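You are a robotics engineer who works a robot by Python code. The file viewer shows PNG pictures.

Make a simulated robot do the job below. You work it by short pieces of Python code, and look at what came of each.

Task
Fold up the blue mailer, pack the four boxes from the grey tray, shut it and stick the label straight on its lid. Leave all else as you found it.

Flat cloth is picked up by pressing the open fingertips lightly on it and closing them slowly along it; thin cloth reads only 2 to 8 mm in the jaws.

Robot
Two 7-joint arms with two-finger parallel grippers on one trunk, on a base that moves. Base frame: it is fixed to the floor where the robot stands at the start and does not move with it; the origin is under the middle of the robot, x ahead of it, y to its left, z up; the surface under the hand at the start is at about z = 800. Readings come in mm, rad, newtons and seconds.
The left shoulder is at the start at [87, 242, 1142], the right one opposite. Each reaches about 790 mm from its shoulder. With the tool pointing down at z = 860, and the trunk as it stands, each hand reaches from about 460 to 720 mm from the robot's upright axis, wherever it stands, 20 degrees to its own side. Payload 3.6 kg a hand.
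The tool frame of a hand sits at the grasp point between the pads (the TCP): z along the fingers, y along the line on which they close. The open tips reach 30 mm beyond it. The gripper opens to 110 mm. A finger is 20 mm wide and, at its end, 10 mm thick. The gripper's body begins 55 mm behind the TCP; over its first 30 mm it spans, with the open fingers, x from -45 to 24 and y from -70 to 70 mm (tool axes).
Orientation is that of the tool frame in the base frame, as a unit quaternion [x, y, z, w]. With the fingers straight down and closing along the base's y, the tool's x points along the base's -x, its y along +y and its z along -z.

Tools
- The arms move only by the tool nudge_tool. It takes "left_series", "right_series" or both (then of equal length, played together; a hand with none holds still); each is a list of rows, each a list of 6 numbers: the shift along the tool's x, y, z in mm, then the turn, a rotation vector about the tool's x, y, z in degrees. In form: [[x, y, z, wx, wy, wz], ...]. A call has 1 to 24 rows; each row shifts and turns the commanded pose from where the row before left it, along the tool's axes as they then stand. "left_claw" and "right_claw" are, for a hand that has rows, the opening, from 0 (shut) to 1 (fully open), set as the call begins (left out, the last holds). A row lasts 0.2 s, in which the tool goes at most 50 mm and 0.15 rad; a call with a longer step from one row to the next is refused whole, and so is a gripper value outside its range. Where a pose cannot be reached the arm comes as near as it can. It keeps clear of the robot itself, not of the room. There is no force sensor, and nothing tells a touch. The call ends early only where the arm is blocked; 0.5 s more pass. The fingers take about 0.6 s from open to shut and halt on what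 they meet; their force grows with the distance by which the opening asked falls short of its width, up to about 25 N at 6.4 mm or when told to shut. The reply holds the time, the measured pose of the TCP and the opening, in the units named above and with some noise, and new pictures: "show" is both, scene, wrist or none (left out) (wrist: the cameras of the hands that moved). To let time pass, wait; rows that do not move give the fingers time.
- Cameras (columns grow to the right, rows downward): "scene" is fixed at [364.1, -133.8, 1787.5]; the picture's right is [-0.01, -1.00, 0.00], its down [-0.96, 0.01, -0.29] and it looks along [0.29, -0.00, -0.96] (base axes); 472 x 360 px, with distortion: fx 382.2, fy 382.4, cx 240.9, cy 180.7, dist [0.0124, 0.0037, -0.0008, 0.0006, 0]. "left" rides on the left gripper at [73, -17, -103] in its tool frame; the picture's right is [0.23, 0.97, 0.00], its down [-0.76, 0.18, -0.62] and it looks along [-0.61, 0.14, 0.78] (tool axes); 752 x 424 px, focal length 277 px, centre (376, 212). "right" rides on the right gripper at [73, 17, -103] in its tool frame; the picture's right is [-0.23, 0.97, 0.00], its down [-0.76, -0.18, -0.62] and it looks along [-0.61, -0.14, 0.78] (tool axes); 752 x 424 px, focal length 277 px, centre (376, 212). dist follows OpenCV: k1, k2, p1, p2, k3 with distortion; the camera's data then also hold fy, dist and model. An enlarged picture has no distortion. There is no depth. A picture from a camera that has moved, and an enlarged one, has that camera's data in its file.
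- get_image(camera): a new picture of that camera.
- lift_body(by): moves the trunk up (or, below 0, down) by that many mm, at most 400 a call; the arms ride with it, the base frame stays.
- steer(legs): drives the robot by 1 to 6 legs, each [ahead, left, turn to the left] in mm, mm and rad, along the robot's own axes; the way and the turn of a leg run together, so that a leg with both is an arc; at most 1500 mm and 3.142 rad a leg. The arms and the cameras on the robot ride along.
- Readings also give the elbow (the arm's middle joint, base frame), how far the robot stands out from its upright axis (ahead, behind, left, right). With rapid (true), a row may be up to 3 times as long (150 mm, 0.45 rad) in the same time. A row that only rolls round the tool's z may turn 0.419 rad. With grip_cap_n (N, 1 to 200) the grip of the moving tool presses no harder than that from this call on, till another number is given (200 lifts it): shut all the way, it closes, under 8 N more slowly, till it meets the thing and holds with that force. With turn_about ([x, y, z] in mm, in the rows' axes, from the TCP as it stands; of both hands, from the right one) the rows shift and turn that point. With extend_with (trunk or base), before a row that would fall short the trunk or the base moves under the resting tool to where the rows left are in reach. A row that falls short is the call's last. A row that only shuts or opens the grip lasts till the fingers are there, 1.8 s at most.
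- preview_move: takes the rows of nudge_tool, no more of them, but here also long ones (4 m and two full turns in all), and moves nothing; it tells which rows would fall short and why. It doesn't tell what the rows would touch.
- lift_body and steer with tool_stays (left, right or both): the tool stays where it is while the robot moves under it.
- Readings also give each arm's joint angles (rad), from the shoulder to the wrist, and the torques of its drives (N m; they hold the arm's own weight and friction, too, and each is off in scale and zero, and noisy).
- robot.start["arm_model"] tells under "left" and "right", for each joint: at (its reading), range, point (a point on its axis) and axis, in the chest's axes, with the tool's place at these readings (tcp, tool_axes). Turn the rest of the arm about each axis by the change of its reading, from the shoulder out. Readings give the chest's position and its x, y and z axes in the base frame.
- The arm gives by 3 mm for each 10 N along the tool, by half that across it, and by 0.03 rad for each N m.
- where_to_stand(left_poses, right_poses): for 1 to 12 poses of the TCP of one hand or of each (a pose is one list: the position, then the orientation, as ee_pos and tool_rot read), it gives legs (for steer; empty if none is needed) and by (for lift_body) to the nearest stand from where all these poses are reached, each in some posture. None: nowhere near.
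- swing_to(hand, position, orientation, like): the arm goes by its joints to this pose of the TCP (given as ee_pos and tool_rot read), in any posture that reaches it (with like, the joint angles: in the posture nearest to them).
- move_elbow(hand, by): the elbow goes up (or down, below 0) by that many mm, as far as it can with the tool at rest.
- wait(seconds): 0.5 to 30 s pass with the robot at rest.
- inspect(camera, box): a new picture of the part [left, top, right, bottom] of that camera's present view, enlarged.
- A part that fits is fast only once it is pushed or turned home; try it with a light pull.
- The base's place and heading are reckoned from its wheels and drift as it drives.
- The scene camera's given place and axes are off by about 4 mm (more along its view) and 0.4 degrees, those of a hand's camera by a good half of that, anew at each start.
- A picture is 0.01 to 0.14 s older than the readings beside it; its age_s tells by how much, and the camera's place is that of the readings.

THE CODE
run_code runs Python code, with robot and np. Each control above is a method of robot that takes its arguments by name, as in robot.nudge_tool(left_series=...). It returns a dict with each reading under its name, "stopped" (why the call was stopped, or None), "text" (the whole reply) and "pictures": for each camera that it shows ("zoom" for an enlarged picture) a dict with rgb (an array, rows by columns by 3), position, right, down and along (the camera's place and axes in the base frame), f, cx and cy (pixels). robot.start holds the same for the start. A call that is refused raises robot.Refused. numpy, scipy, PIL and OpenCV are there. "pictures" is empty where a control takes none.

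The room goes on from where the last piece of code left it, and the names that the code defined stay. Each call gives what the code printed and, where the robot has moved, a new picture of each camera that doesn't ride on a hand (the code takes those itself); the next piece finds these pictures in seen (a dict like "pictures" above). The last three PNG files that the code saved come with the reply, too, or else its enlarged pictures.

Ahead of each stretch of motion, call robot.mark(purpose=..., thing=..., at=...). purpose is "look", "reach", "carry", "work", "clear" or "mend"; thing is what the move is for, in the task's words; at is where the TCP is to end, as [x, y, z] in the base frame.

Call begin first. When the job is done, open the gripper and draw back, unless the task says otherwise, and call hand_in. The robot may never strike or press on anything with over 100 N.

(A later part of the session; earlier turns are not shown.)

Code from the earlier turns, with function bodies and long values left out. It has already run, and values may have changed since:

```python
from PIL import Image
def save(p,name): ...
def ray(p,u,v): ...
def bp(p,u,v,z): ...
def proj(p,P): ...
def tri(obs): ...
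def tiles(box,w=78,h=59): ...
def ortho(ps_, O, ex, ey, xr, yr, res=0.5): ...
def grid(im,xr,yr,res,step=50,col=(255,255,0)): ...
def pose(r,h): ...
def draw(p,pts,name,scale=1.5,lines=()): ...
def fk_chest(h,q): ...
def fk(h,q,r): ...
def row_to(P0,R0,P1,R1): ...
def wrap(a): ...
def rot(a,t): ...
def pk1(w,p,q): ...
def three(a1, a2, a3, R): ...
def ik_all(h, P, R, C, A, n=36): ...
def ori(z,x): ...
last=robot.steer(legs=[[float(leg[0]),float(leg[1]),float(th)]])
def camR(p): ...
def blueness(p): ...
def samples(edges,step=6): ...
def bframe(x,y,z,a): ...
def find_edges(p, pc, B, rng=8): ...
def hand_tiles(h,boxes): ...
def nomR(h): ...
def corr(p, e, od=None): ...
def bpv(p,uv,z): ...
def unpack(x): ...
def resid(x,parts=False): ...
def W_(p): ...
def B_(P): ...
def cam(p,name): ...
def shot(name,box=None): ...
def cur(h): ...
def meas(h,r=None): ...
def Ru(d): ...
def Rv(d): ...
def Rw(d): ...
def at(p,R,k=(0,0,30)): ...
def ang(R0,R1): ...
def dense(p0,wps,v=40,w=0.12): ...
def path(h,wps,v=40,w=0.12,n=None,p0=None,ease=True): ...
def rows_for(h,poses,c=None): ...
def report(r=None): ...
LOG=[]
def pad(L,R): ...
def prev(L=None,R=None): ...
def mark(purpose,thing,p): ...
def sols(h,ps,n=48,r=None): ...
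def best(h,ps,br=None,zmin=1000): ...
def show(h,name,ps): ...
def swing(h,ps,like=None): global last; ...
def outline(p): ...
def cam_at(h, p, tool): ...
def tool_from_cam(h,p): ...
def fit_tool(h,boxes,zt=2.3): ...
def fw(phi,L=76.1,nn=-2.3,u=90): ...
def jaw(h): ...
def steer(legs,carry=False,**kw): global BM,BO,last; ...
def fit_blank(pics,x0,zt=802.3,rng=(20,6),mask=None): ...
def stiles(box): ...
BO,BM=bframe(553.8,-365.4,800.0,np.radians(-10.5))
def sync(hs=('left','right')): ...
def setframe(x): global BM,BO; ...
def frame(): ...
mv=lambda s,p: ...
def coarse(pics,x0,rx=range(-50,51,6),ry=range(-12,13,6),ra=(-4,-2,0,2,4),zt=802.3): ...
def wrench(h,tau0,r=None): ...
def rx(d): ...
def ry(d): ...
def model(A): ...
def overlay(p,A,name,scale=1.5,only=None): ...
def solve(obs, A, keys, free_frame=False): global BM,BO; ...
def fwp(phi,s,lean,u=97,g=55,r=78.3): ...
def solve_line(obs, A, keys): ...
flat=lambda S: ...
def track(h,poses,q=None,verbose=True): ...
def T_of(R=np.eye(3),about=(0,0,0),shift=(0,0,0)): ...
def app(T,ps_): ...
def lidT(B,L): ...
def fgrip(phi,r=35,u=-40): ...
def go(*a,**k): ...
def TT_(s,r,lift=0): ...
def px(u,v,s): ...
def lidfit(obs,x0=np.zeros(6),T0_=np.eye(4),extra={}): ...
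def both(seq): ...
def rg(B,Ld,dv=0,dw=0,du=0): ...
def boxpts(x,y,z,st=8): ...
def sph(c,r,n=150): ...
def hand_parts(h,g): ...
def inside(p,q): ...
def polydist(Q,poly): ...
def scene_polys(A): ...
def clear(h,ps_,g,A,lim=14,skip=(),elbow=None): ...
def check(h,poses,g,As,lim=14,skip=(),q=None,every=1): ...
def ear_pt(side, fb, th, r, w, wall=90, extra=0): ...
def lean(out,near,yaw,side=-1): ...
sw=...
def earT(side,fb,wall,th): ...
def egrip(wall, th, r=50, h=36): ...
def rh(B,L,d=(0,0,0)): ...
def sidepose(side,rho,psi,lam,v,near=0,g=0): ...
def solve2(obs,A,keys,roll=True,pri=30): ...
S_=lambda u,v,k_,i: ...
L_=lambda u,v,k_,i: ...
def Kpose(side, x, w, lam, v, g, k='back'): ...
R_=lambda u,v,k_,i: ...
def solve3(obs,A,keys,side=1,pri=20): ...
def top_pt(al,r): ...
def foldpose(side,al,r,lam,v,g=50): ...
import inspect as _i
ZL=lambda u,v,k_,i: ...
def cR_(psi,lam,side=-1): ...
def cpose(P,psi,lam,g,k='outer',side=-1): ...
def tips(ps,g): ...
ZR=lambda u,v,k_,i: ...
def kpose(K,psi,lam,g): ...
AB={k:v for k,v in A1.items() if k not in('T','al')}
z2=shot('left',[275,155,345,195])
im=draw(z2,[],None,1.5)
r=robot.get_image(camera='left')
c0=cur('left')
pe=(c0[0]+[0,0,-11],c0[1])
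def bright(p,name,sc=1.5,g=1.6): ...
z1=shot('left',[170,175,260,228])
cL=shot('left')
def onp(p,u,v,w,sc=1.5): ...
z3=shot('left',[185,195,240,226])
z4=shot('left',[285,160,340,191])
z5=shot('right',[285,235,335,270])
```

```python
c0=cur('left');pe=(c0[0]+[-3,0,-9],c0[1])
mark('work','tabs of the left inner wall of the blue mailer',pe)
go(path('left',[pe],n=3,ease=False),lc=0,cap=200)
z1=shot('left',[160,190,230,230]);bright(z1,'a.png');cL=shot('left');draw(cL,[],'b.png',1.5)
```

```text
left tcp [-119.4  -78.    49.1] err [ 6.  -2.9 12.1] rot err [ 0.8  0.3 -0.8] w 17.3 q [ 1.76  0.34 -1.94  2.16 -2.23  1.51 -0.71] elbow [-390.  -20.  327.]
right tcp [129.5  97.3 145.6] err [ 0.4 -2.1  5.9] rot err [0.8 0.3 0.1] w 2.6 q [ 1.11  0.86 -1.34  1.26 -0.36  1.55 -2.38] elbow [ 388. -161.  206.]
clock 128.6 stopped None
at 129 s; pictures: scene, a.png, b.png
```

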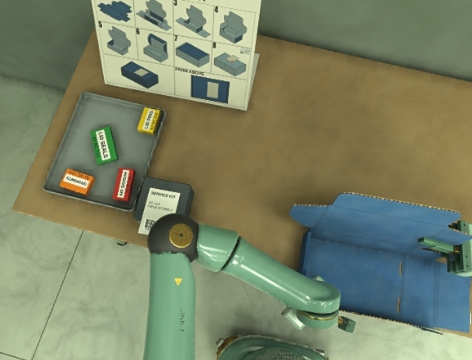

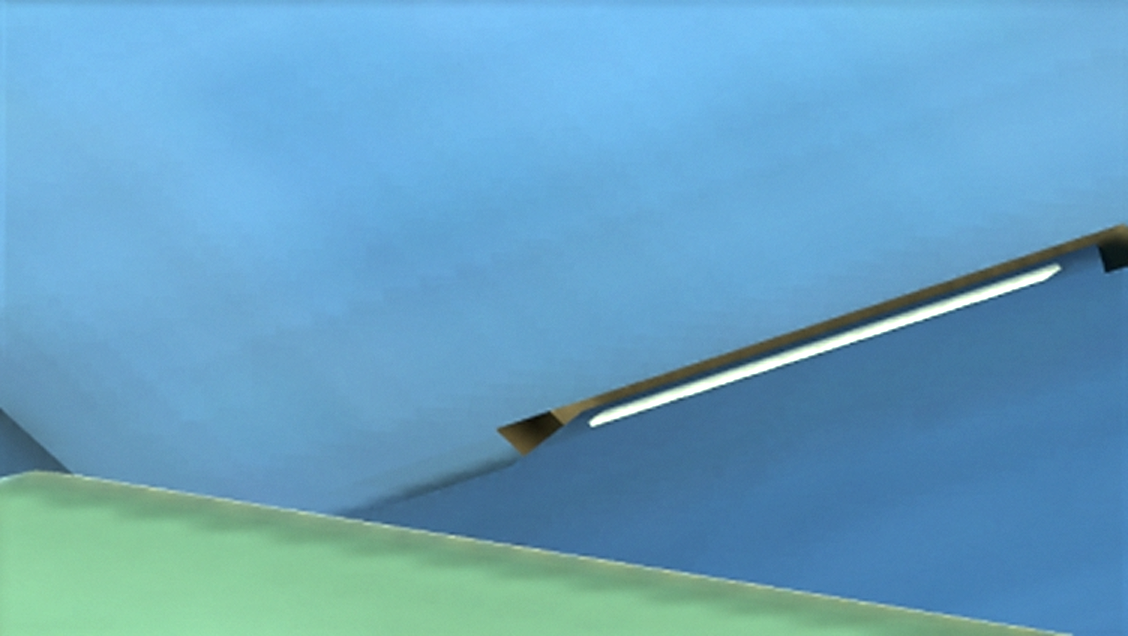

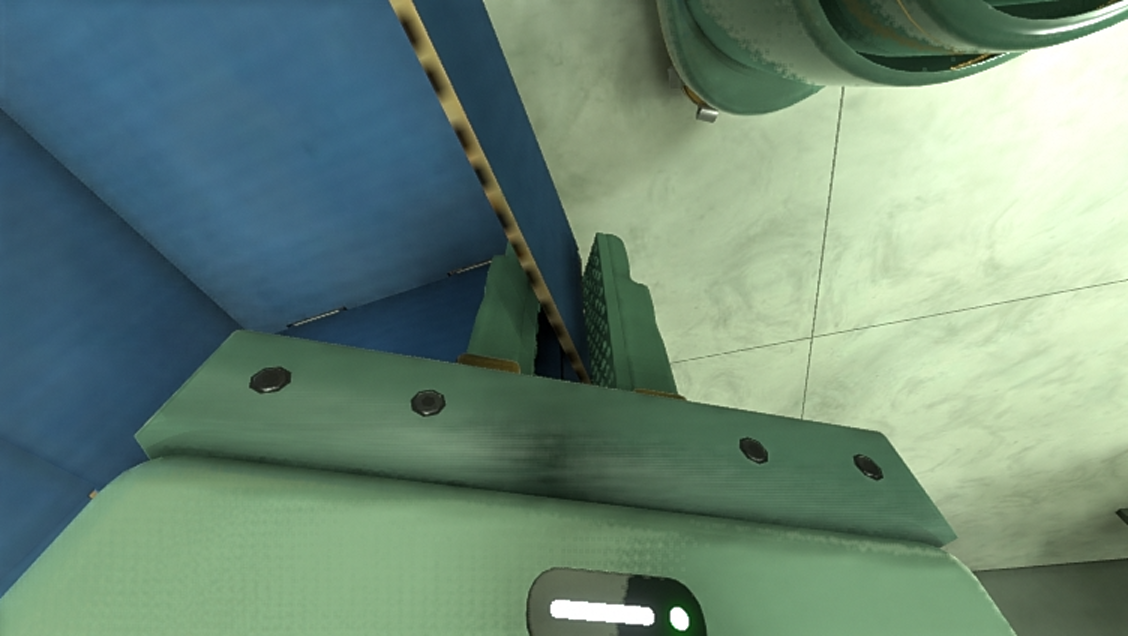

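```python
z3=shot('left',[184,195,239,226]);bright(z3,'a.png',1.5,1.8)
```

```text
at 131 s; pictures: a.png
```

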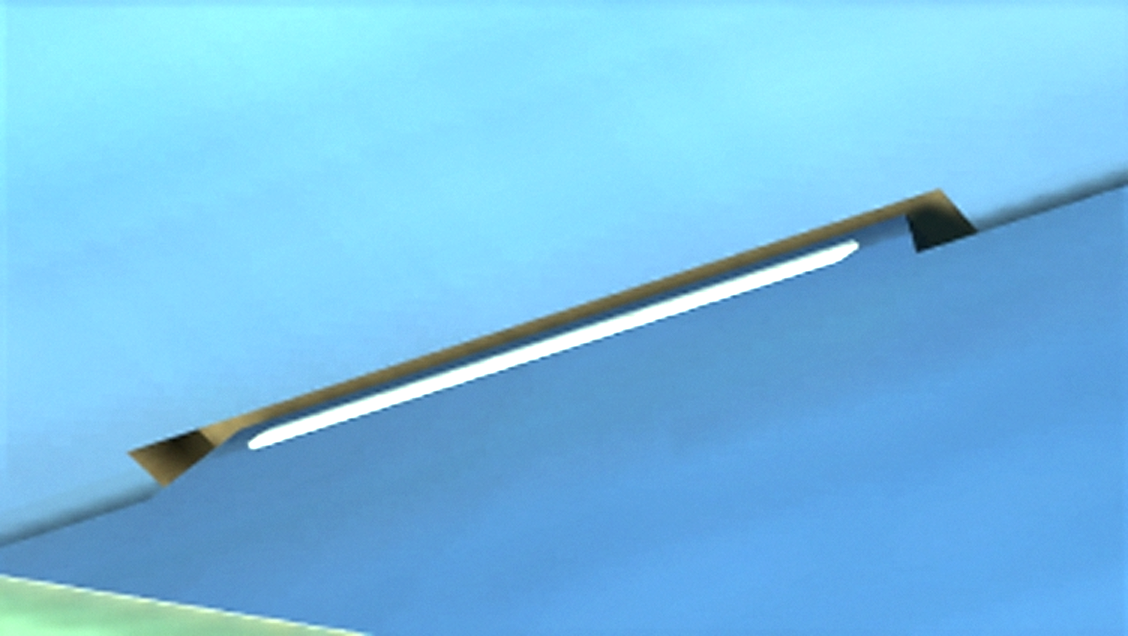

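```python
def depth(p,sf,sn,wf,wn,tf,tn,rf,rn):
    P=[onp(p,*q,3) for q in (sf,sn,wf,wn,tf,tn,rf,rn)];c=(P[0]+P[1])/2;C=B_(p['position']);k=(c[1]-C[1])/(C[2]-3)
    for nm,i in (('white',2),('tip',4),('root',6)):
        m=(P[i]+P[i+1])/2;h=(m[1]-c[1])/k;print(nm,'h',round(h,2),'d',round(m[0]-h*(c[0]-C[0])/(C[2]-3)-c[0],2),'len',round(abs(P[i][1]-P[i+1][1]),1))
depth(z3,(127,453),(939,189),(248,445),(859,244),(240,429),(906,215),(150,497),(918,253))
```

```text
white h -0.08 d -1.11 len 25.9
tip h -1.34 d -1.15 len 27.9
root h 1.58 d -1.16 len 32.5
at 131 s; pictures: none, as the robot has not moved
```

```python
for i,(c,r) in enumerate(LOG):
    if r['clock']>78:
        P,R=c['left'];p=B_(P);Rb=BM.T@R
        print(i,r['clock'],'tip',(p+30*Rb[:,2]).round(),'z',Rb[:,2].round(2),'x',Rb[:,0].round(2),'w',r['left_gripper_width'])
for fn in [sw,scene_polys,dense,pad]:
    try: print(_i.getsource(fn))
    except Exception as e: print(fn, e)
```

```text
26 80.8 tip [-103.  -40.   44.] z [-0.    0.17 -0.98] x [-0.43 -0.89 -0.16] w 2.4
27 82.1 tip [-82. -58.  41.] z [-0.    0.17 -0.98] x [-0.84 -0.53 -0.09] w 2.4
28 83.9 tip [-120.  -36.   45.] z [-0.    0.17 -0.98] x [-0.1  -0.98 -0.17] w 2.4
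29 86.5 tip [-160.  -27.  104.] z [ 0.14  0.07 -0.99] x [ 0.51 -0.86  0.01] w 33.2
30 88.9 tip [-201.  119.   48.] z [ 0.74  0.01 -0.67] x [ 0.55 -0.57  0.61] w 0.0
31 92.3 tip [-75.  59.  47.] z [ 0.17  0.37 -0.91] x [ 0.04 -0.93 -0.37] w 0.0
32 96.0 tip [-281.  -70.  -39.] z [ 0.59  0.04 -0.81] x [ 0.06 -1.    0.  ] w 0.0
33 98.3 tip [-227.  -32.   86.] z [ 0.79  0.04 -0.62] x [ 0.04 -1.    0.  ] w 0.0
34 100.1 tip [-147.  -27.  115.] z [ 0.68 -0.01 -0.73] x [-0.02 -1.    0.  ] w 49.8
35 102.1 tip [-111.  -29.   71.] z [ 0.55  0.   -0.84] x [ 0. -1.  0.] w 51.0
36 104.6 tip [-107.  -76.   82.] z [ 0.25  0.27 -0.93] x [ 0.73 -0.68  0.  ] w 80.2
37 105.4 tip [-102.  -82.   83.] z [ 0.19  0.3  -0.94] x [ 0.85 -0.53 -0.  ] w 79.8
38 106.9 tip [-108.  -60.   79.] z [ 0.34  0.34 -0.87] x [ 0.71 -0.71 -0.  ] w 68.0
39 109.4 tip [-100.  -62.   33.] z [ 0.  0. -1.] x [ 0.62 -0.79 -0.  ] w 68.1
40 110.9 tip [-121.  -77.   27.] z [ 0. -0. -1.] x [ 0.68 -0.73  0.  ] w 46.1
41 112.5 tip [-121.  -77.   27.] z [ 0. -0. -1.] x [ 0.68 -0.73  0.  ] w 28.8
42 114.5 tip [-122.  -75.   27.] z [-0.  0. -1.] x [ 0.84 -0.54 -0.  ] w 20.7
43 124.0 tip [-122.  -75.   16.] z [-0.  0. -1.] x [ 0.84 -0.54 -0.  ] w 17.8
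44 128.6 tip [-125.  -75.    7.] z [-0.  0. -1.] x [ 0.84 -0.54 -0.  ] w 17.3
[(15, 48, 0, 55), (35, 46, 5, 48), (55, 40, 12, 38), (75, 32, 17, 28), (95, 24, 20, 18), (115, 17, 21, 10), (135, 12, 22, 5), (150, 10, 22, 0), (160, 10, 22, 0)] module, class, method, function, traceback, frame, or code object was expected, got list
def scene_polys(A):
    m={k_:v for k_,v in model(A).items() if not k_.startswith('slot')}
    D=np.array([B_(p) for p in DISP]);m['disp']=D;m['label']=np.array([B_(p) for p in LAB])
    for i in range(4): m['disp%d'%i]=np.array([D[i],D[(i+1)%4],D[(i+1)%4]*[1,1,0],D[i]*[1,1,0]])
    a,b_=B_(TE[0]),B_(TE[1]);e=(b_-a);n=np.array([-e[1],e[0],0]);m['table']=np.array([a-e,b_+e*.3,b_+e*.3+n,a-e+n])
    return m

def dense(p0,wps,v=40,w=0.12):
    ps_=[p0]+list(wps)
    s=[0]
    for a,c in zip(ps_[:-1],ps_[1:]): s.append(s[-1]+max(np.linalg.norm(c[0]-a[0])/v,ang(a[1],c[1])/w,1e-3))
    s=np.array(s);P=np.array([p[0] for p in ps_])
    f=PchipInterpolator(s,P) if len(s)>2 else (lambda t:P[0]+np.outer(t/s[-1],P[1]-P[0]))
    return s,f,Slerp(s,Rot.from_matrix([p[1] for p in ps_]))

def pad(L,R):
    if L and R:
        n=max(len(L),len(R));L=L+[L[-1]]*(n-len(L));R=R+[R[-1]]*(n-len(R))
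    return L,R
at 131 s; pictures: none, as the robot has not moved
```

```python
AB.update({'Sl':90,'tl':90,'Il':90,'fel':90,'F':87})
cl=cur('left');cr=cur('right');print(cl[0],cr[0])
DV=np.array([0,50.,0])
l0=(np.array([-122.5,-75.5,49.]),cl[1]);r0=(cr[0]+[0,0,4],cr[1])
L1=[l0]+path('left',[(l0[0]+DV,l0[1])],p0=l0,n=4);R1=[r0]+path('right',[(r0[0]+DV,r0[1])],p0=r0,n=4)
FS=frame().copy()
def swp(fb,th,out,near,yaw,r=55,w=47,wall=86,extra=0): return at(ear_pt(1,fb,th,r,w,wall,extra),lean(out,near,-yaw,1))
sw2=[(15,48,0,55),(35,46,5,48),(55,40,12,38),(75,32,17,28),(95,24,20,18),(115,17,21,10),(135,12,22,5),(152,10,22,0),(168,10,22,0)]
st=swp(1,-8,48,0,55)
ra=(np.array([190.,96,146]),Rv(-12)@cr[1]);rb=(np.array([240.,102,135]),Rv(-35)@cr[1])
print(ra[1][:,2],rb[1][:,2],st[0]+30*st[1][:,2])
R2=path('right',[ra,rb,st],p0=r0,v=35,w=0.13);R3=path('right',[swp(1,*x) for x in sw2],p0=st,v=22,w=0.11)
sh=lambda Q:[(p+DV,R) for p,R in Q]
prev(L1,R1);prev(None,R1+sh(R2+R3))
B2=B_(W_(DV));f_=frame().copy();f_[:2]=W_(DV)[:2];setframe(f_)
q=check('right',R2,[25]*len(R2),AB,lim=10)
ths=np.interp(np.arange(len(R3)),[0,len(R3)-1],[0,168])
check('right',R3,0,AB,lim=12,skip=('ber',),q=q)
setframe(FS)
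```

```text
[-125.492   -75.0166   37.    ] [129.1577  99.4454 139.7062]
[-0.9981  0.0366  0.0499] [-0.9382  0.0366 -0.3441] [178.0449 106.3012  47.    ]
preview: every row is in reach
preview: every row is in reach
0 [119.  99. 151.] q [ 1.2  0.7 -1.4  0.9 -0.5  1.7 -2.4] m 0.62 f-/L:9 f-/dr:9
1 [152.  97. 149.] q [ 1.3  0.8 -1.5  0.9 -0.5  1.8 -2.4] m 0.64 
2 [174.  98. 144.] q [ 1.4  0.8 -1.5  0.9 -0.6  1.8 -2.3] m 0.67 f-/dr:10
3 [194. 100. 138.] q [ 1.4  0.8 -1.5  0.9 -0.7  1.8 -2.3] m 0.69 f-/dr:9
4 [208. 102. 130.] q [ 1.5  0.9 -1.6  0.9 -0.8  1.8 -2.3] m 0.73 
5 [212. 103. 122.] q [ 1.5  0.9 -1.6  0.9 -0.9  1.7 -2.3] m 0.74 
6 [212. 104. 115.] q [ 1.5  0.8 -1.6  0.9 -1.   1.8 -2.4] m 0.64 
7 [212. 104. 105.] q [ 1.5  0.8 -1.6  0.9 -1.   1.7 -2.5] m 0.55 
8 [210. 104.  95.] q [ 1.5  0.8 -1.5  0.9 -1.1  1.7 -2.5] m 0.48 
9 [205. 105.  83.] q [ 1.5  0.8 -1.5  0.9 -1.1  1.7 -2.6] m 0.42 
10 [197. 106.  69.] q [ 1.5  0.8 -1.5  1.  -1.2  1.6 -2.6] m 0.39 f-/ber:1
11 [186. 106.  55.] q [ 1.4  0.8 -1.5  1.  -1.3  1.5 -2.6] m 0.37 f-/ber:0
12 [178. 106.  47.] q [ 1.4  0.8 -1.4  1.1 -1.3  1.5 -2.6] m 0.37 f-/ber:0
0 [181.  95.  47.] q [ 1.4  0.9 -1.4  1.1 -1.3  1.5 -2.6] m 0.39 
1 [182.  79.  47.] q [ 1.4  0.9 -1.4  1.3 -1.3  1.4 -2.6] m 0.43 
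2 [180.  68.  47.] q [ 1.3  1.  -1.4  1.4 -1.3  1.3 -2.6] m 0.44 
3 [178.  60.  47.] q [ 1.3  1.  -1.3  1.5 -1.4  1.2 -2.5] m 0.47 
4 [174.  54.  47.] q [ 1.2  1.1 -1.3  1.6 -1.5  1.1 -2.5] m 0.5 
5 [169.  47.  47.] q [ 1.2  1.1 -1.2  1.7 -1.6  1.1 -2.5] m 0.55 
6 [163.  41.  47.] q [ 1.2  1.1 -1.2  1.8 -1.7  1.1 -2.4] m 0.61 
7 [156.  36.  47.] q [ 1.1  1.1 -1.1  1.9 -1.9  1.1 -2.3] m 0.63 
8 [148.  33.  47.] q [ 1.1  1.1 -1.1  1.9 -2.   1.1 -2.3] m 0.57 
9 [139.  30.  47.] q [ 1.1  1.1 -1.1  2.  -2.2  1.2 -2.3] m 0.51 
10 [130.  29.  47.] q [ 1.1  1.  -1.1  2.  -2.3  1.3 -2.3] m 0.47 
11 [122.  28.  47.] q [ 1.1  1.  -1.1  2.1 -2.4  1.4 -2.3] m 0.43 
12 [110.  30.  47.] q [ 1.2  0.9 -1.3  2.1 -2.5  1.4 -2.3] m 0.35 
13 [95. 36. 47.] q [ 1.3  0.9 -1.4  2.1 -2.6  1.5 -2.3] m 0.29 
14 [80. 50. 47.] q [ 1.5  0.8 -1.5  2.  -2.5  1.4 -2.3] m 0.32 
15 [75. 60. 47.] q [ 1.5  0.8 -1.5  2.  -2.5  1.4 -2.3] m 0.32
at 133 s; pictures: scene
```

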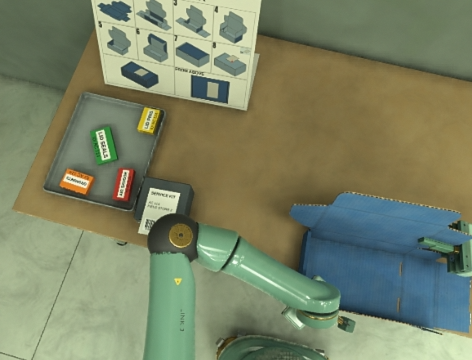

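```python
mark('carry','blue mailer, back from the table edge',L1[-1])
go(L1,R1,quiet=True)
setframe(f_)
rc_=at([211,112,100],lean(62,0,-70,1))
R2=path('right',[ra,rb,rc_],v=35,w=0.13)
print(rc_[1].round(2),len(R2))
mark('reach','right back ear of the blue mailer',st)
go(None,R2,rc=26/110)
s=shot('scene',[270,165,472,320]);cL=shot('left');cR=shot('right')
overlay(s,AB,'a.png',2.4);overlay(cL,AB,'b.png',1.5);overlay(cR,AB,'c.png',1.5)
```

```text
[[-0.44 -0.16 -0.88]
 [-0.34  0.94  0.  ]
 [ 0.83  0.3  -0.47]] 10
left tcp [-121.2  -75.1   48.4] err [ 1.3  0.4 -0.6] rot err [ 0.4 -0.3 -0.2] w 14.0 q [ 1.77  0.36 -1.93  2.   -2.15  1.47 -0.88] elbow [-393.  -72.  336.]
right tcp [239.5 112.2 113.4] err [ 2.   0.2 -0.7] rot err [ 0.2 -0.1  0.1] w 25.8 q [ 1.48  0.8  -1.53  0.81 -1.06  1.77 -2.7 ] elbow [ 372. -166.  276.]
clock 137.7 stopped None
at 138 s; pictures: scene, a.png, b.png, c.png
```

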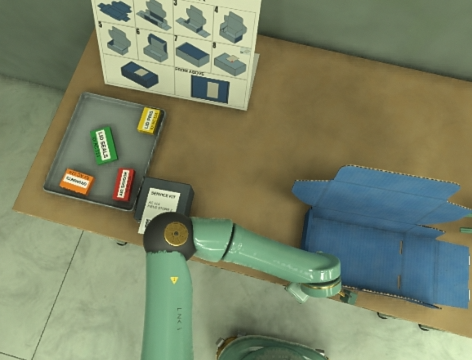

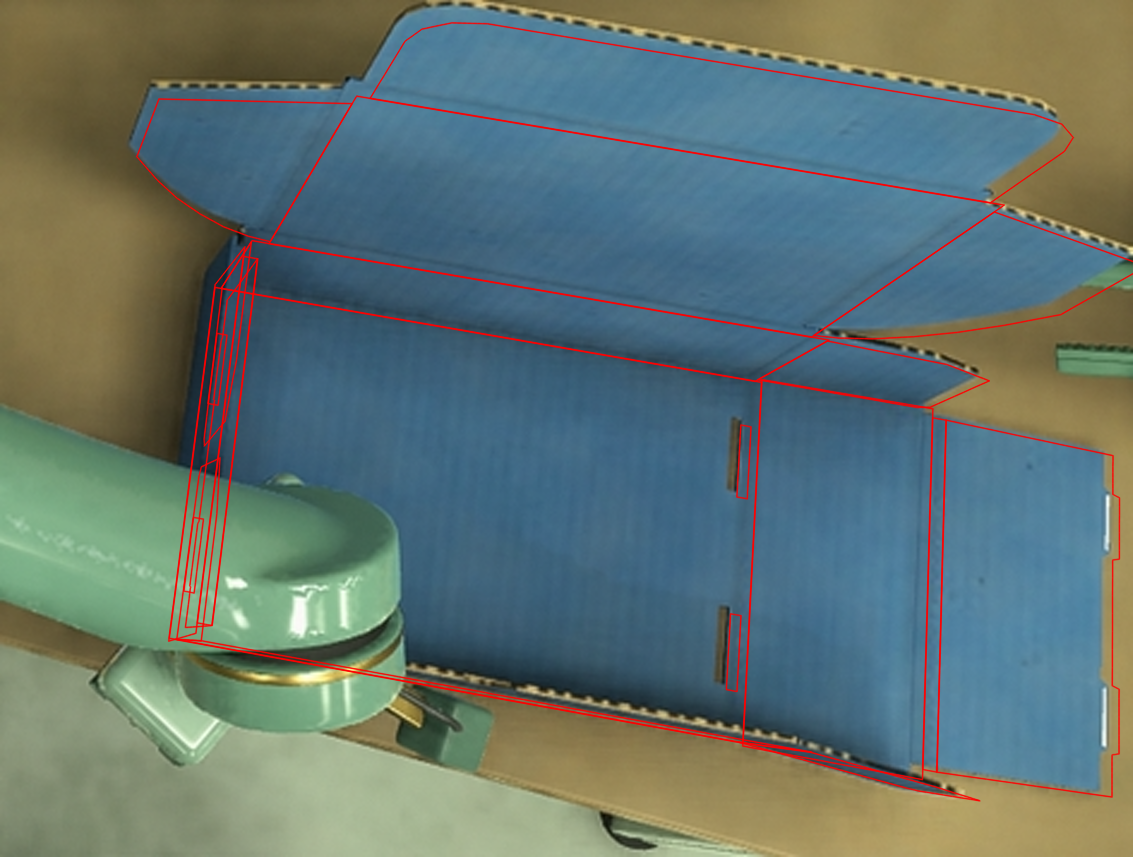

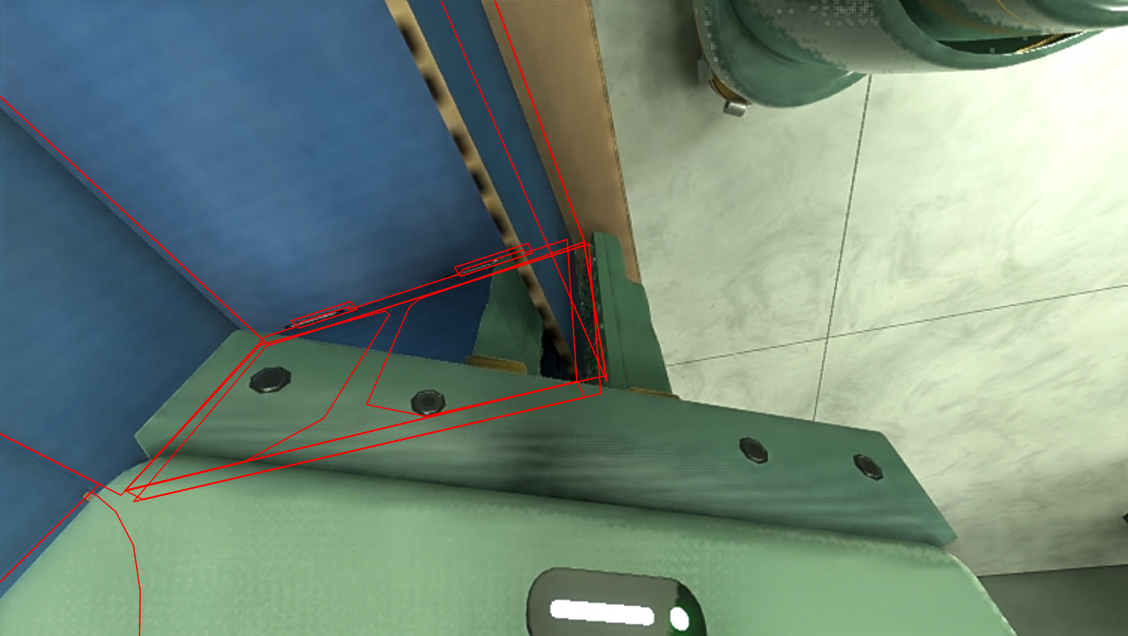

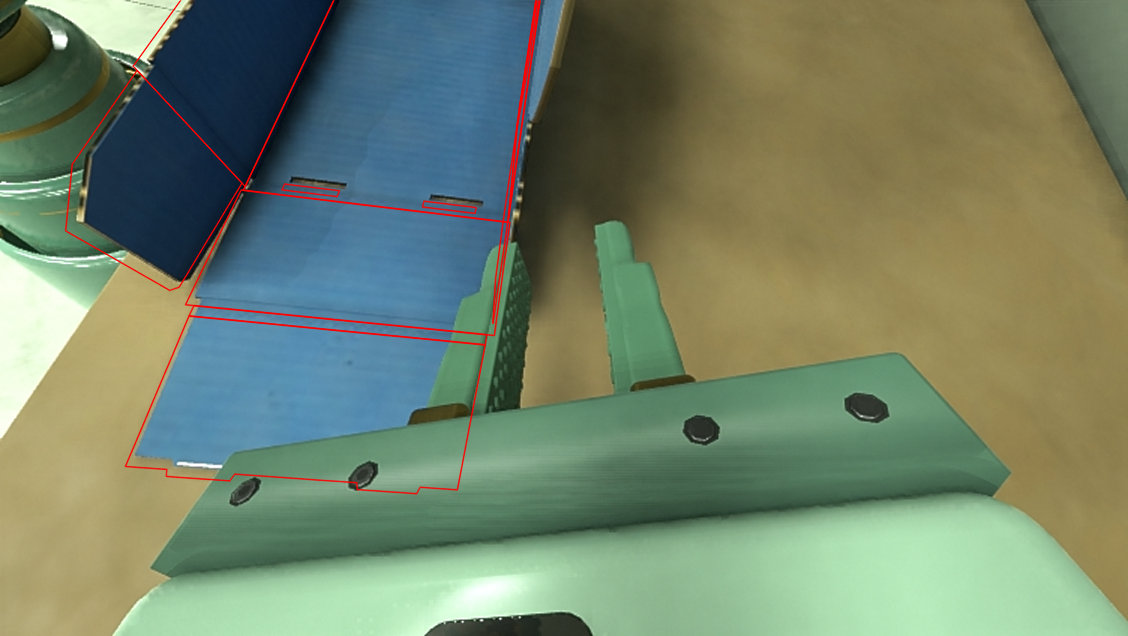

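```python
obs=[S_(733,418,'slotr1',3),S_(715,682,'slotr-1',3),S_(1100,791,'Ir',1),S_(1104,453,'Ir',10),S_(209,272,'Sl',3),S_(233,238,'Sl',2),S_(353,82,'L',2),S_(990,192,'L',1),S_(963,793,'fer',3),S_(977,371,'ber',3),
R_(483,201,'slotr1',3),R_(292,177,'slotr-1',3),R_(135,456,'Ir',1),R_(83,221,'fer',3),R_(146,72,'F',1)]
A1=solve3(obs,{**AB,'ber':0},['F','fer','B','L','ber'],side=-1)
AB={k:v for k,v in A1.items() if k not in('T','al')}
overlay(s,A1,'a.png',2.4);overlay(cR,A1,'c.png',1.5)
z3=shot('left',[184,195,239,226]);bright(z3,'b.png',1.5,1.8)
print(tips(meas('left'),14),cur('left')[0],meas('right')[0])
```

```text
{'F': 86.2, 'fer': -3.8, 'B': 92.1, 'L': -13.6, 'ber': -6.3} frame [ 467.7 -409.4] -10.53 roll 0.01 front up -0.81 res [0.6 0.7 1.2 0.9 0.8 1.6 2.2 0.7 0.4 1.1 2.1 2.  0.7 1.5 3.4]
[[-119.8, -85.2, 18.3], [-112.2, -73.5, 18.5]] [-117.424   -80.0352   49.    ] [243.0471 110.5538 113.4   ]
at 138 s; pictures: a.png, c.png, b.png
```

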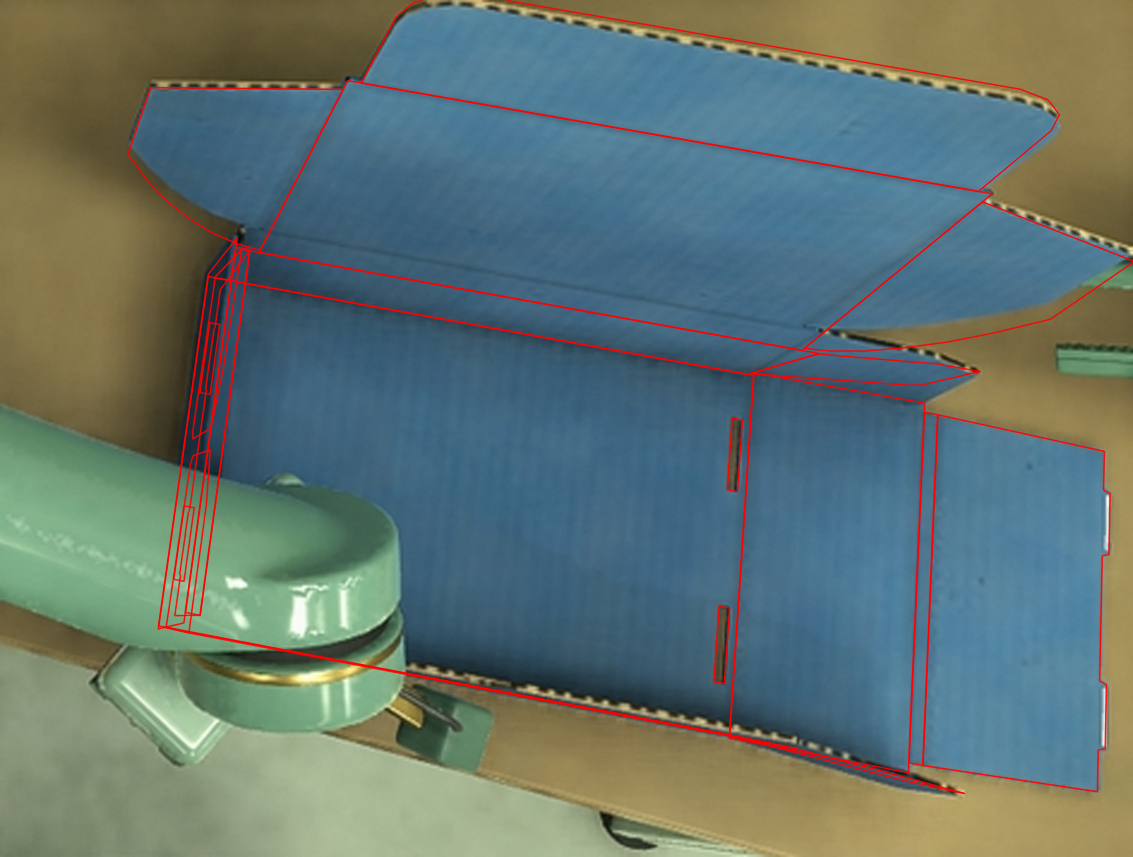

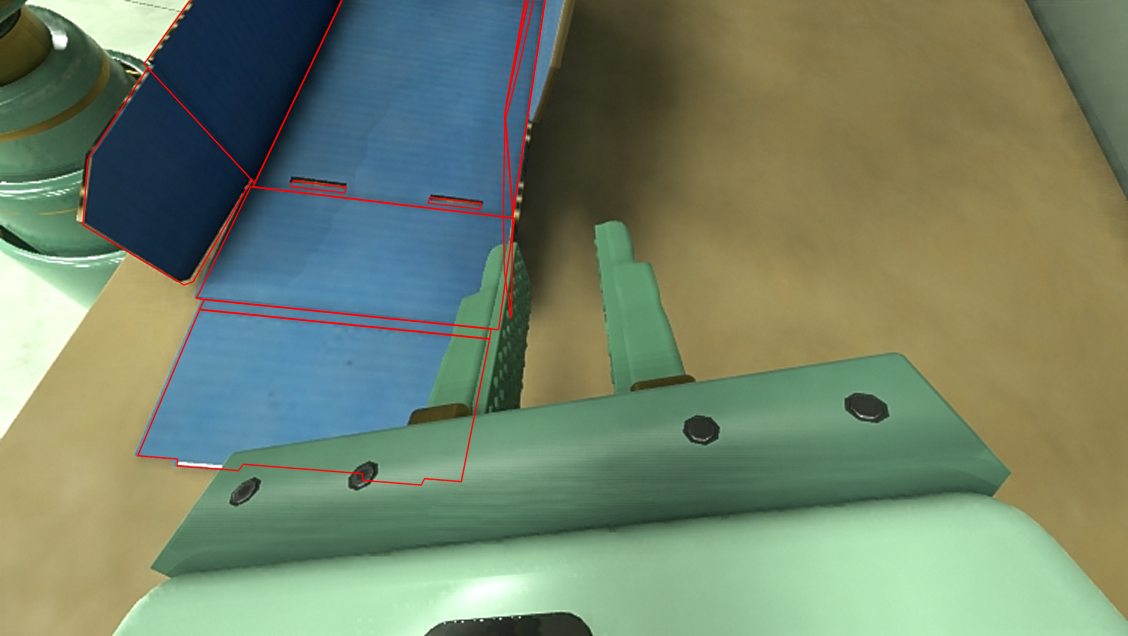

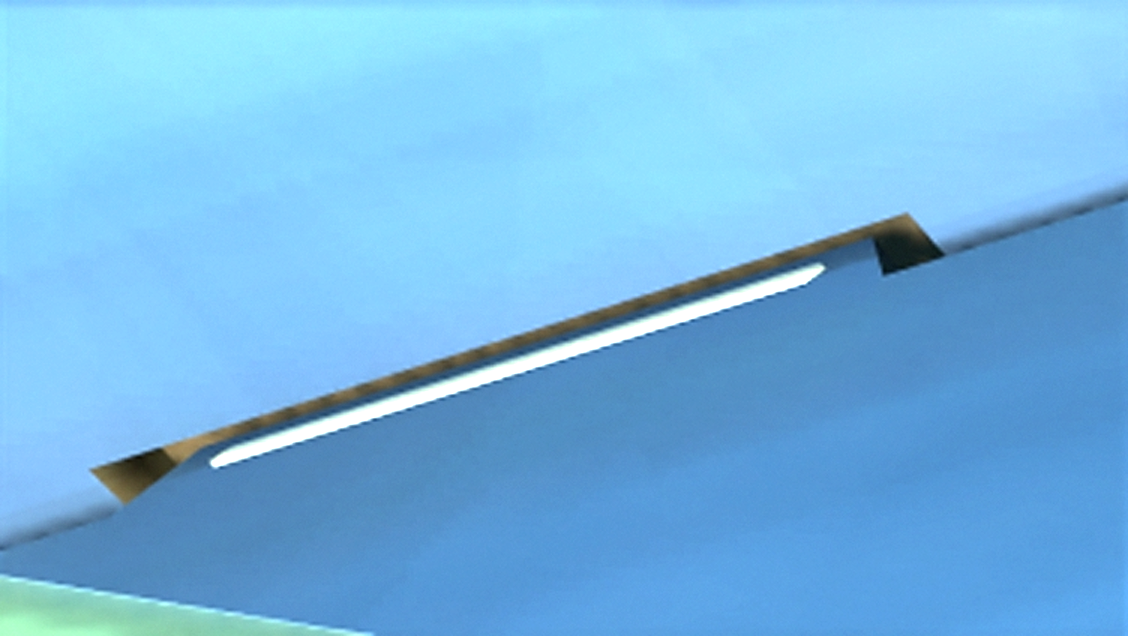

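```python
AB.update({'B':85,'L':-3,'ber':0})
st=swp(1,-12,48,0,55,wall=85)
R3=path('right',[at([198,116,68],lean(52,0,-60,1)),st]+[swp(1,*x,wall=85) for x in sw2],v=24,w=0.12)
print(len(R3))
cl=cur('left');l1=app(T_of(Rv(-0.8),cl[0],(0,0,-3)),cl);print(Rv(-0.8)@np.array([100,0,0]))
check('right',R3,0,AB,lim=10,skip=('ber',),every=2)
print(clear('right',R3[0],0,AB,12),clear('right',R3[1],0,AB,12),clear('right',R3[2],0,AB,12),clear('right',R3[3],0,AB,12))
```

```text
18
[99.9903  0.      1.3962]
0 [212. 113.  93.] q [ 1.5  0.8 -1.5  0.8 -1.1  1.7 -2.7] m 0.3 
2 [189. 115.  59.] q [ 1.4  0.8 -1.5  1.  -1.2  1.6 -2.7] m 0.34 
4 [182.  85.  47.] q [ 1.4  0.9 -1.4  1.2 -1.3  1.4 -2.6] m 0.44 
6 [178.  62.  47.] q [ 1.3  1.  -1.3  1.5 -1.4  1.2 -2.5] m 0.48 
8 [169.  48.  47.] q [ 1.2  1.1 -1.2  1.7 -1.6  1.1 -2.4] m 0.58 
10 [154.  36.  47.] q [ 1.1  1.1 -1.1  1.9 -1.9  1.1 -2.3] m 0.61 
12 [135.  30.  47.] q [ 1.1  1.  -1.1  2.  -2.3  1.2 -2.3] m 0.49 
14 [114.  30.  47.] q [ 1.2  0.9 -1.3  2.1 -2.5  1.4 -2.3] m 0.37 
16 [81. 50. 47.] q [ 1.5  0.8 -1.5  2.  -2.6  1.5 -2.3] m 0.31 
17 [75. 60. 47.] q [ 1.5  0.7 -1.5  2.  -2.5  1.5 -2.3] m 0.31 
[] [] [] ['f-/ber:3']
at 138 s; pictures: none, as the robot has not moved
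```

```python
l1=app(T_of(Rv(0.8),cl[0],(0,0,-3)),cl)
R3=path('right',[at([198,116,68],lean(52,0,-60,1)),st]+[swp(1,*x,wall=85) for x in sw2],v=20,w=0.12)
mark('work','right back ear of the blue mailer',R3[-1])
go(path('left',[l1],n=2),R3,rc=0)
s=shot('scene',[270,165,472,320]);cL=shot('left');cR=shot('right')
A_={**AB,'ber':168}
overlay(s,A_,'a.png',2.4);overlay(cL,A_,'b.png',1.5,only=['B','ber','base']);overlay(cR,A_,'c.png',1.5,only=['B','ber','base','Sr','slotr1'])
```

```text
left tcp [-116.   -79.7   48.3] err [1.4 0.4 2.3] rot err [ 0.7 -0.4 -0. ] w 13.6 q [ 1.77  0.35 -1.94  2.   -2.15  1.48 -0.87] elbow [-386.  -80.  337.]
right tcp [81.7 48.6 73.3] err [ 2.  -0.5 -1.1] rot err [-0.1 -0.1  0.1] w 0.0 q [ 1.74  0.73 -1.87  1.95 -2.38  1.19 -2.1 ] elbow [ 361. -145.  331.]
clock 141.7 stopped None
at 142 s; pictures: scene, a.png, b.png, c.png
```

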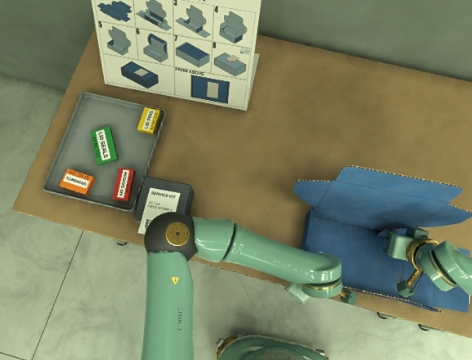

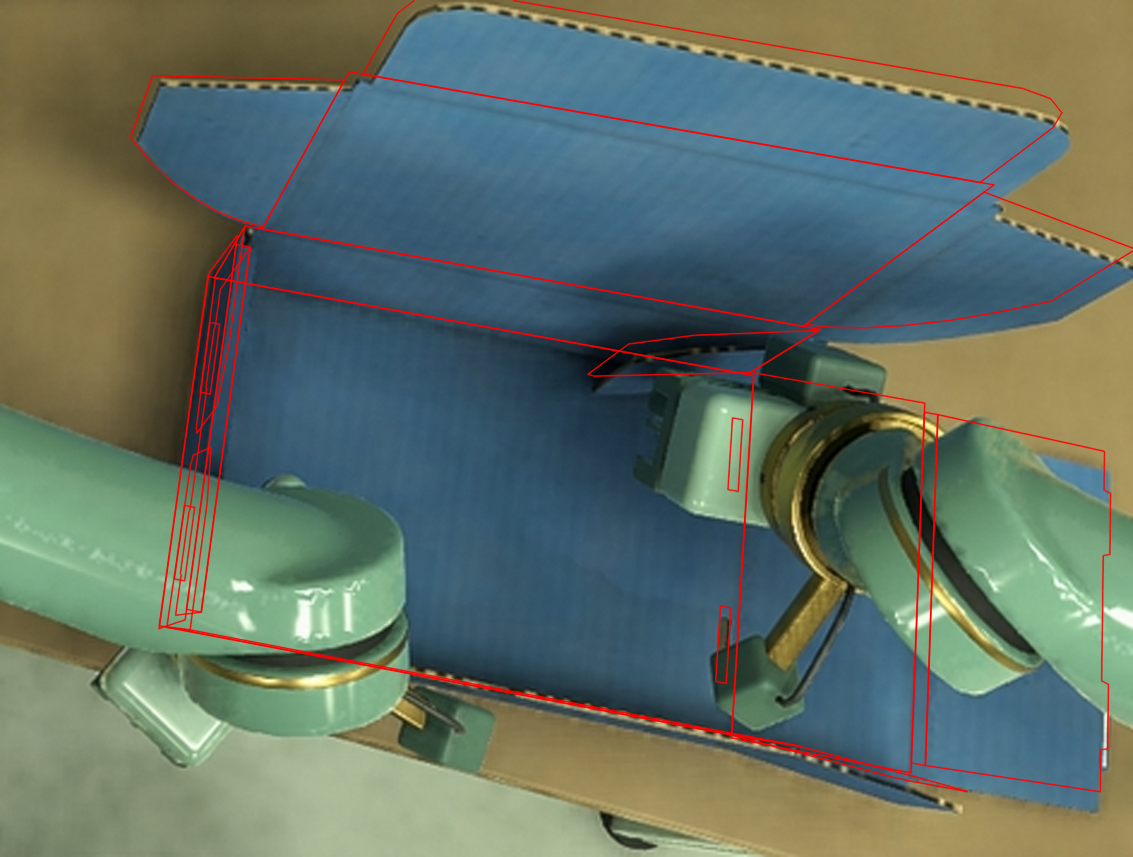

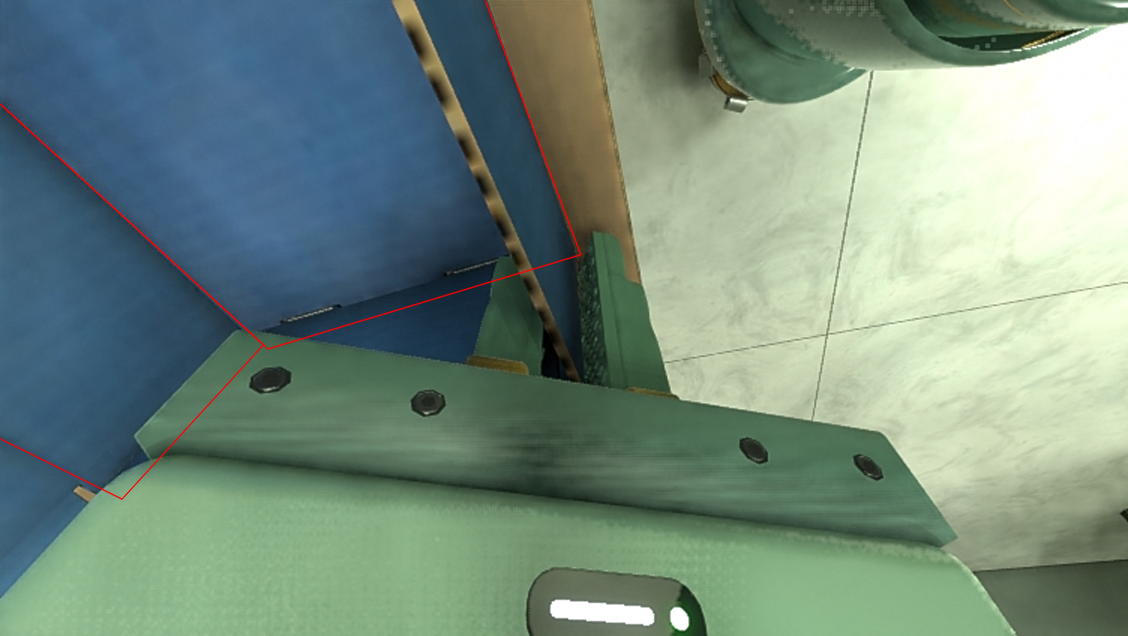

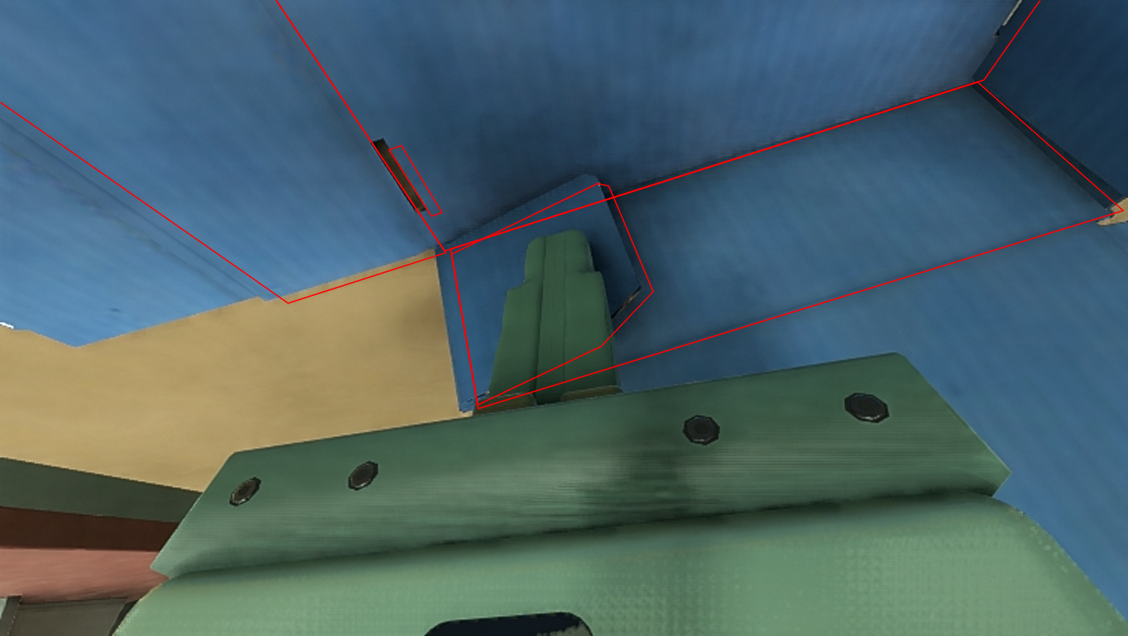

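```python
obs=[S_(1097,811,'Ir',1),S_(960,808,'fer',3),S_(999,206,'L',1),S_(361,80,'L',2),S_(596,391,'ber',3),S_(241,237,'Sl',2),S_(214,274,'Sl',3),
R_(385,139,'slotr1',0),R_(373,142,'slotr1',1),R_(438,250,'B',0),R_(464,410,'B',1),R_(640,289,'ber',3),R_(597,178,'ber',2),R_(975,83,'B',3)]
A1=solve3(obs,{**AB,'ber':166},['F','B','L','ber'],side=-1)
AB={k:v for k,v in A1.items() if k not in('T','al')}
overlay(s,A1,'a.png',2.4);overlay(cR,A1,'c.png',1.5,only=['B','ber','base','Sr','slotr1','Ir'])
print(tips(meas('left'),14),meas('right')[0]+30*meas('right')[1][:,2])
```

```text
{'F': 87.7, 'B': 92.5, 'L': -15.2, 'ber': 165.9} frame [ 465.2 -409.7] -11.94 roll -0.83 front up -1.48 res [ 1.2  0.4  1.1  5.  15.1  0.7  0.5  1.7  1.1  1.2  3.1  7.7  2.2  1.6]
[[-118.6, -85.8, 18.3], [-111.4, -73.8, 18.4]] [74.4203 64.0246 45.9059]
at 142 s; pictures: a.png, c.png
```

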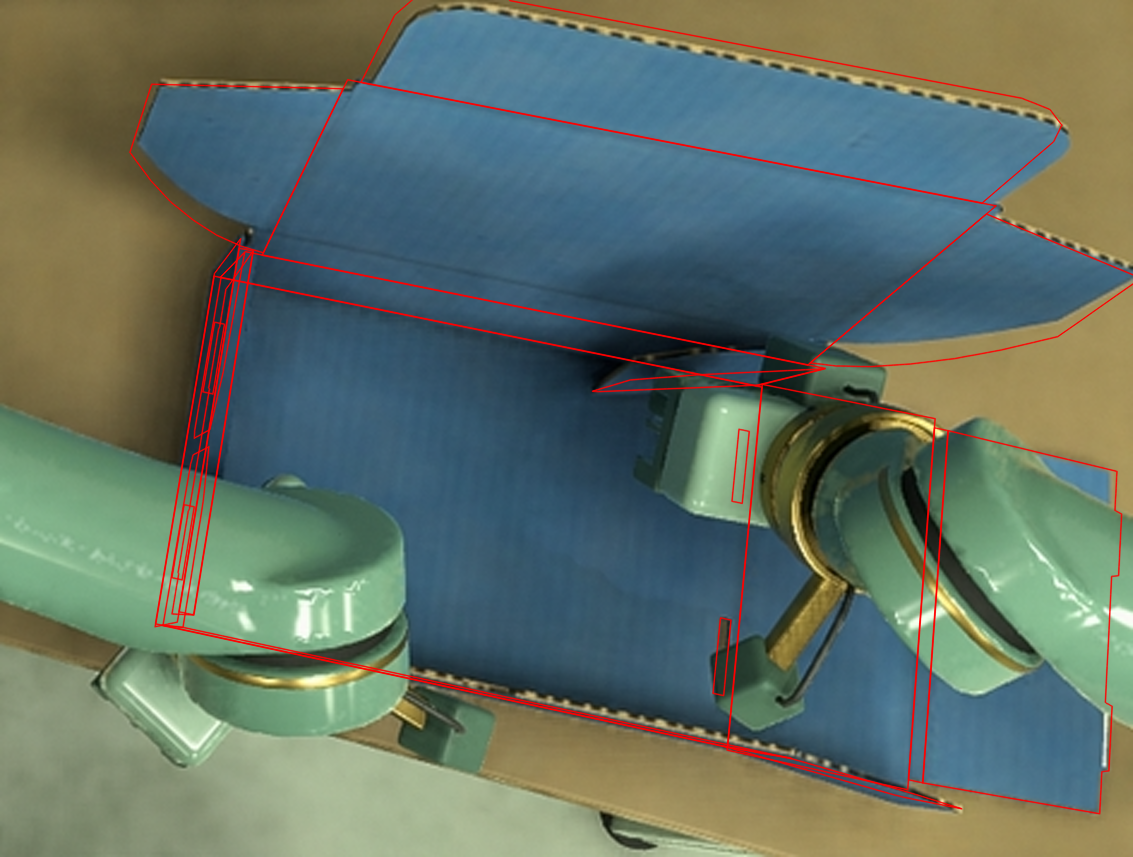

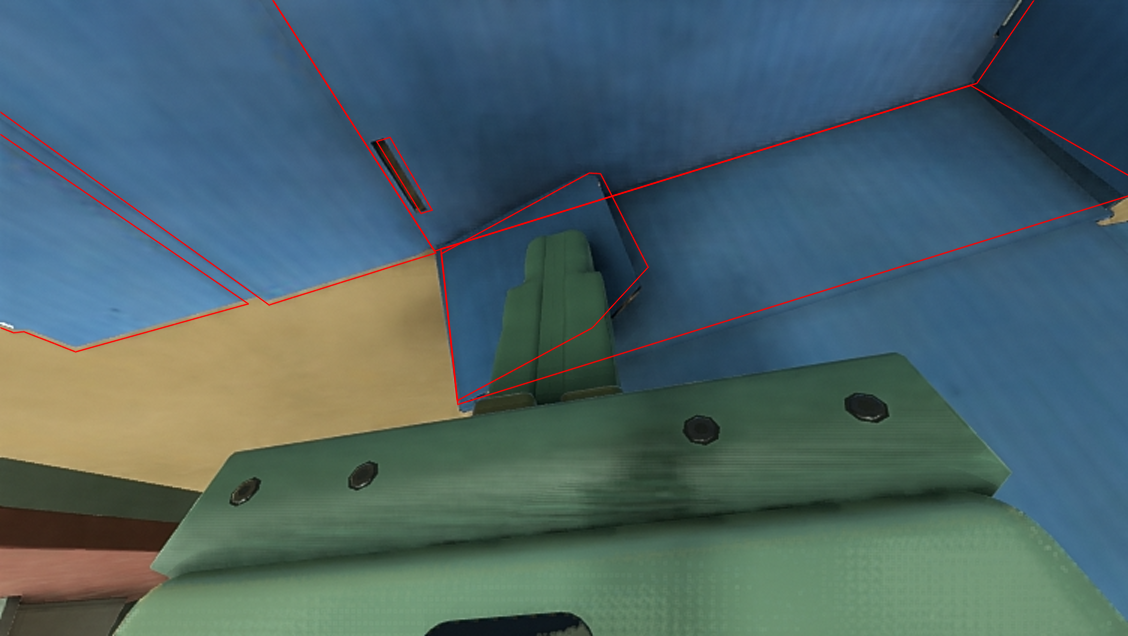

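```python
obs=[S_(1097,811,'Ir',1),S_(960,808,'fer',3),S_(999,206,'L',1),S_(361,80,'L',2),S_(596,390,'ber',2),S_(635,359,'ber',3),S_(241,237,'Sl',2),S_(214,274,'Sl',3),S_(248,230,'B',2),
R_(385,139,'slotr1',0),R_(373,142,'slotr1',1),R_(438,250,'B',0),R_(464,410,'B',1),R_(640,289,'ber',3),R_(597,178,'ber',2),R_(975,83,'B',3),R_(1110,217,'B',2)]
A1=solve3(obs,{**AB,'ber':166,'B':85,'L':-3},['F','B','L','ber'],side=-1)
AB={k:v for k,v in A1.items() if k not in('T','al')}
overlay(cR,A1,'c.png',1.5,only=['B','ber','base','Sr','slotr1','Ir'])
print(tips(meas('left'),14),meas('right')[0]+30*meas('right')[1][:,2])
AB['ber']=85
def fsw(th,out,near,yaw,r=55,w=45,extra=0): return at(ear_pt(1,-1,th,r,w,87,extra),lean(out,near,yaw,1))
for th in (-18,20,55,90,130,168):
    p=fsw(th,12,-5 if th>100 else 0,0);print(th,(p[0]+30*p[1][:,2]).round());show('right',str(th),p);print(clear('right',p,0,{**AB,'fer':th},14))
```

```text
{'F': 86.7, 'B': 83.9, 'L': -2.2, 'ber': 165.3} frame [ 465.4 -410.9] -11.71 roll -0.32 front up -1.42 res [0.7 1.  1.3 1.9 0.5 0.8 1.5 0.8 2.3 1.3 0.8 1.5 0.4 1.6 0.6 2.1 1.5]
[[-120.2, -85.6, 18.3], [-112.9, -73.7, 18.4]] [73.517  63.3442 45.9059]
-18 [ 173. -115.   45.]
-18                | m=0.16 q=[ 2.1  1.1 -2.3  2.3 -2.   1.2 -2.3] e=[ 450. -240.  380.]      | m=0.16 q=[ 2.1  1.1 -2.3  2.3  1.8 -1.2  1.5] e=[ 450. -240.  380.]     
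['f+/fer:2', 'f-/fer:0']
20 [182. -80.  45.]
20                 | m=0.30 q=[ 1.9  1.2 -2.   2.2 -2.   1.3 -2.5] e=[ 450. -240.  350.]      | m=0.30 q=[ 1.9  1.2 -2.   2.2  1.9 -1.3  1.4] e=[ 450. -240.  350.]     
['f+/fer:1', 'f-/fer:6']
55 [171. -48.  45.]
55                 | m=0.41 q=[ 1.8  1.1 -1.9  2.1 -2.   1.3 -2.5] e=[ 440. -210.  340.]      | m=0.41 q=[ 1.8  1.1 -1.9  2.1  1.9 -1.3  1.4] e=[ 440. -210.  340.]     
['f+/fer:0', 'f-/fer:11']
90 [138. -29.  45.]
90                 | m=0.48 q=[ 1.9  0.9 -2.   2.  -1.9  1.2 -2.4] e=[ 410. -180.  360.]      | m=0.48 q=[ 1.9  0.9 -2.   2.   1.9 -1.2  1.4] e=[ 410. -180.  360.]     
['f+/fer:1', 'f-/fer:12']
130 [103. -31.  45.]
130                | m=0.56 q=[ 1.8  0.8 -1.9  2.  -1.8  1.3 -2.4] e=[ 390. -150.  350.]      | m=0.56 q=[ 1.8  0.8 -1.9  2.   2.1 -1.3  1.4] e=[ 390. -150.  350.]     
['f+/fer:3', 'f-/fer:10']
168 [ 75. -59.  45.]
168                | m=0.46 q=[ 1.9  0.7 -2.   2.1 -1.8  1.2 -2.2] e=[ 370. -140.  370.]      | m=0.46 q=[ 1.9  0.7 -2.   2.1  2.  -1.2  1.5] e=[ 370. -140.  370.]     
['f+/fer:3', 'f-/fer:5']
at 142 s; pictures: c.png
```

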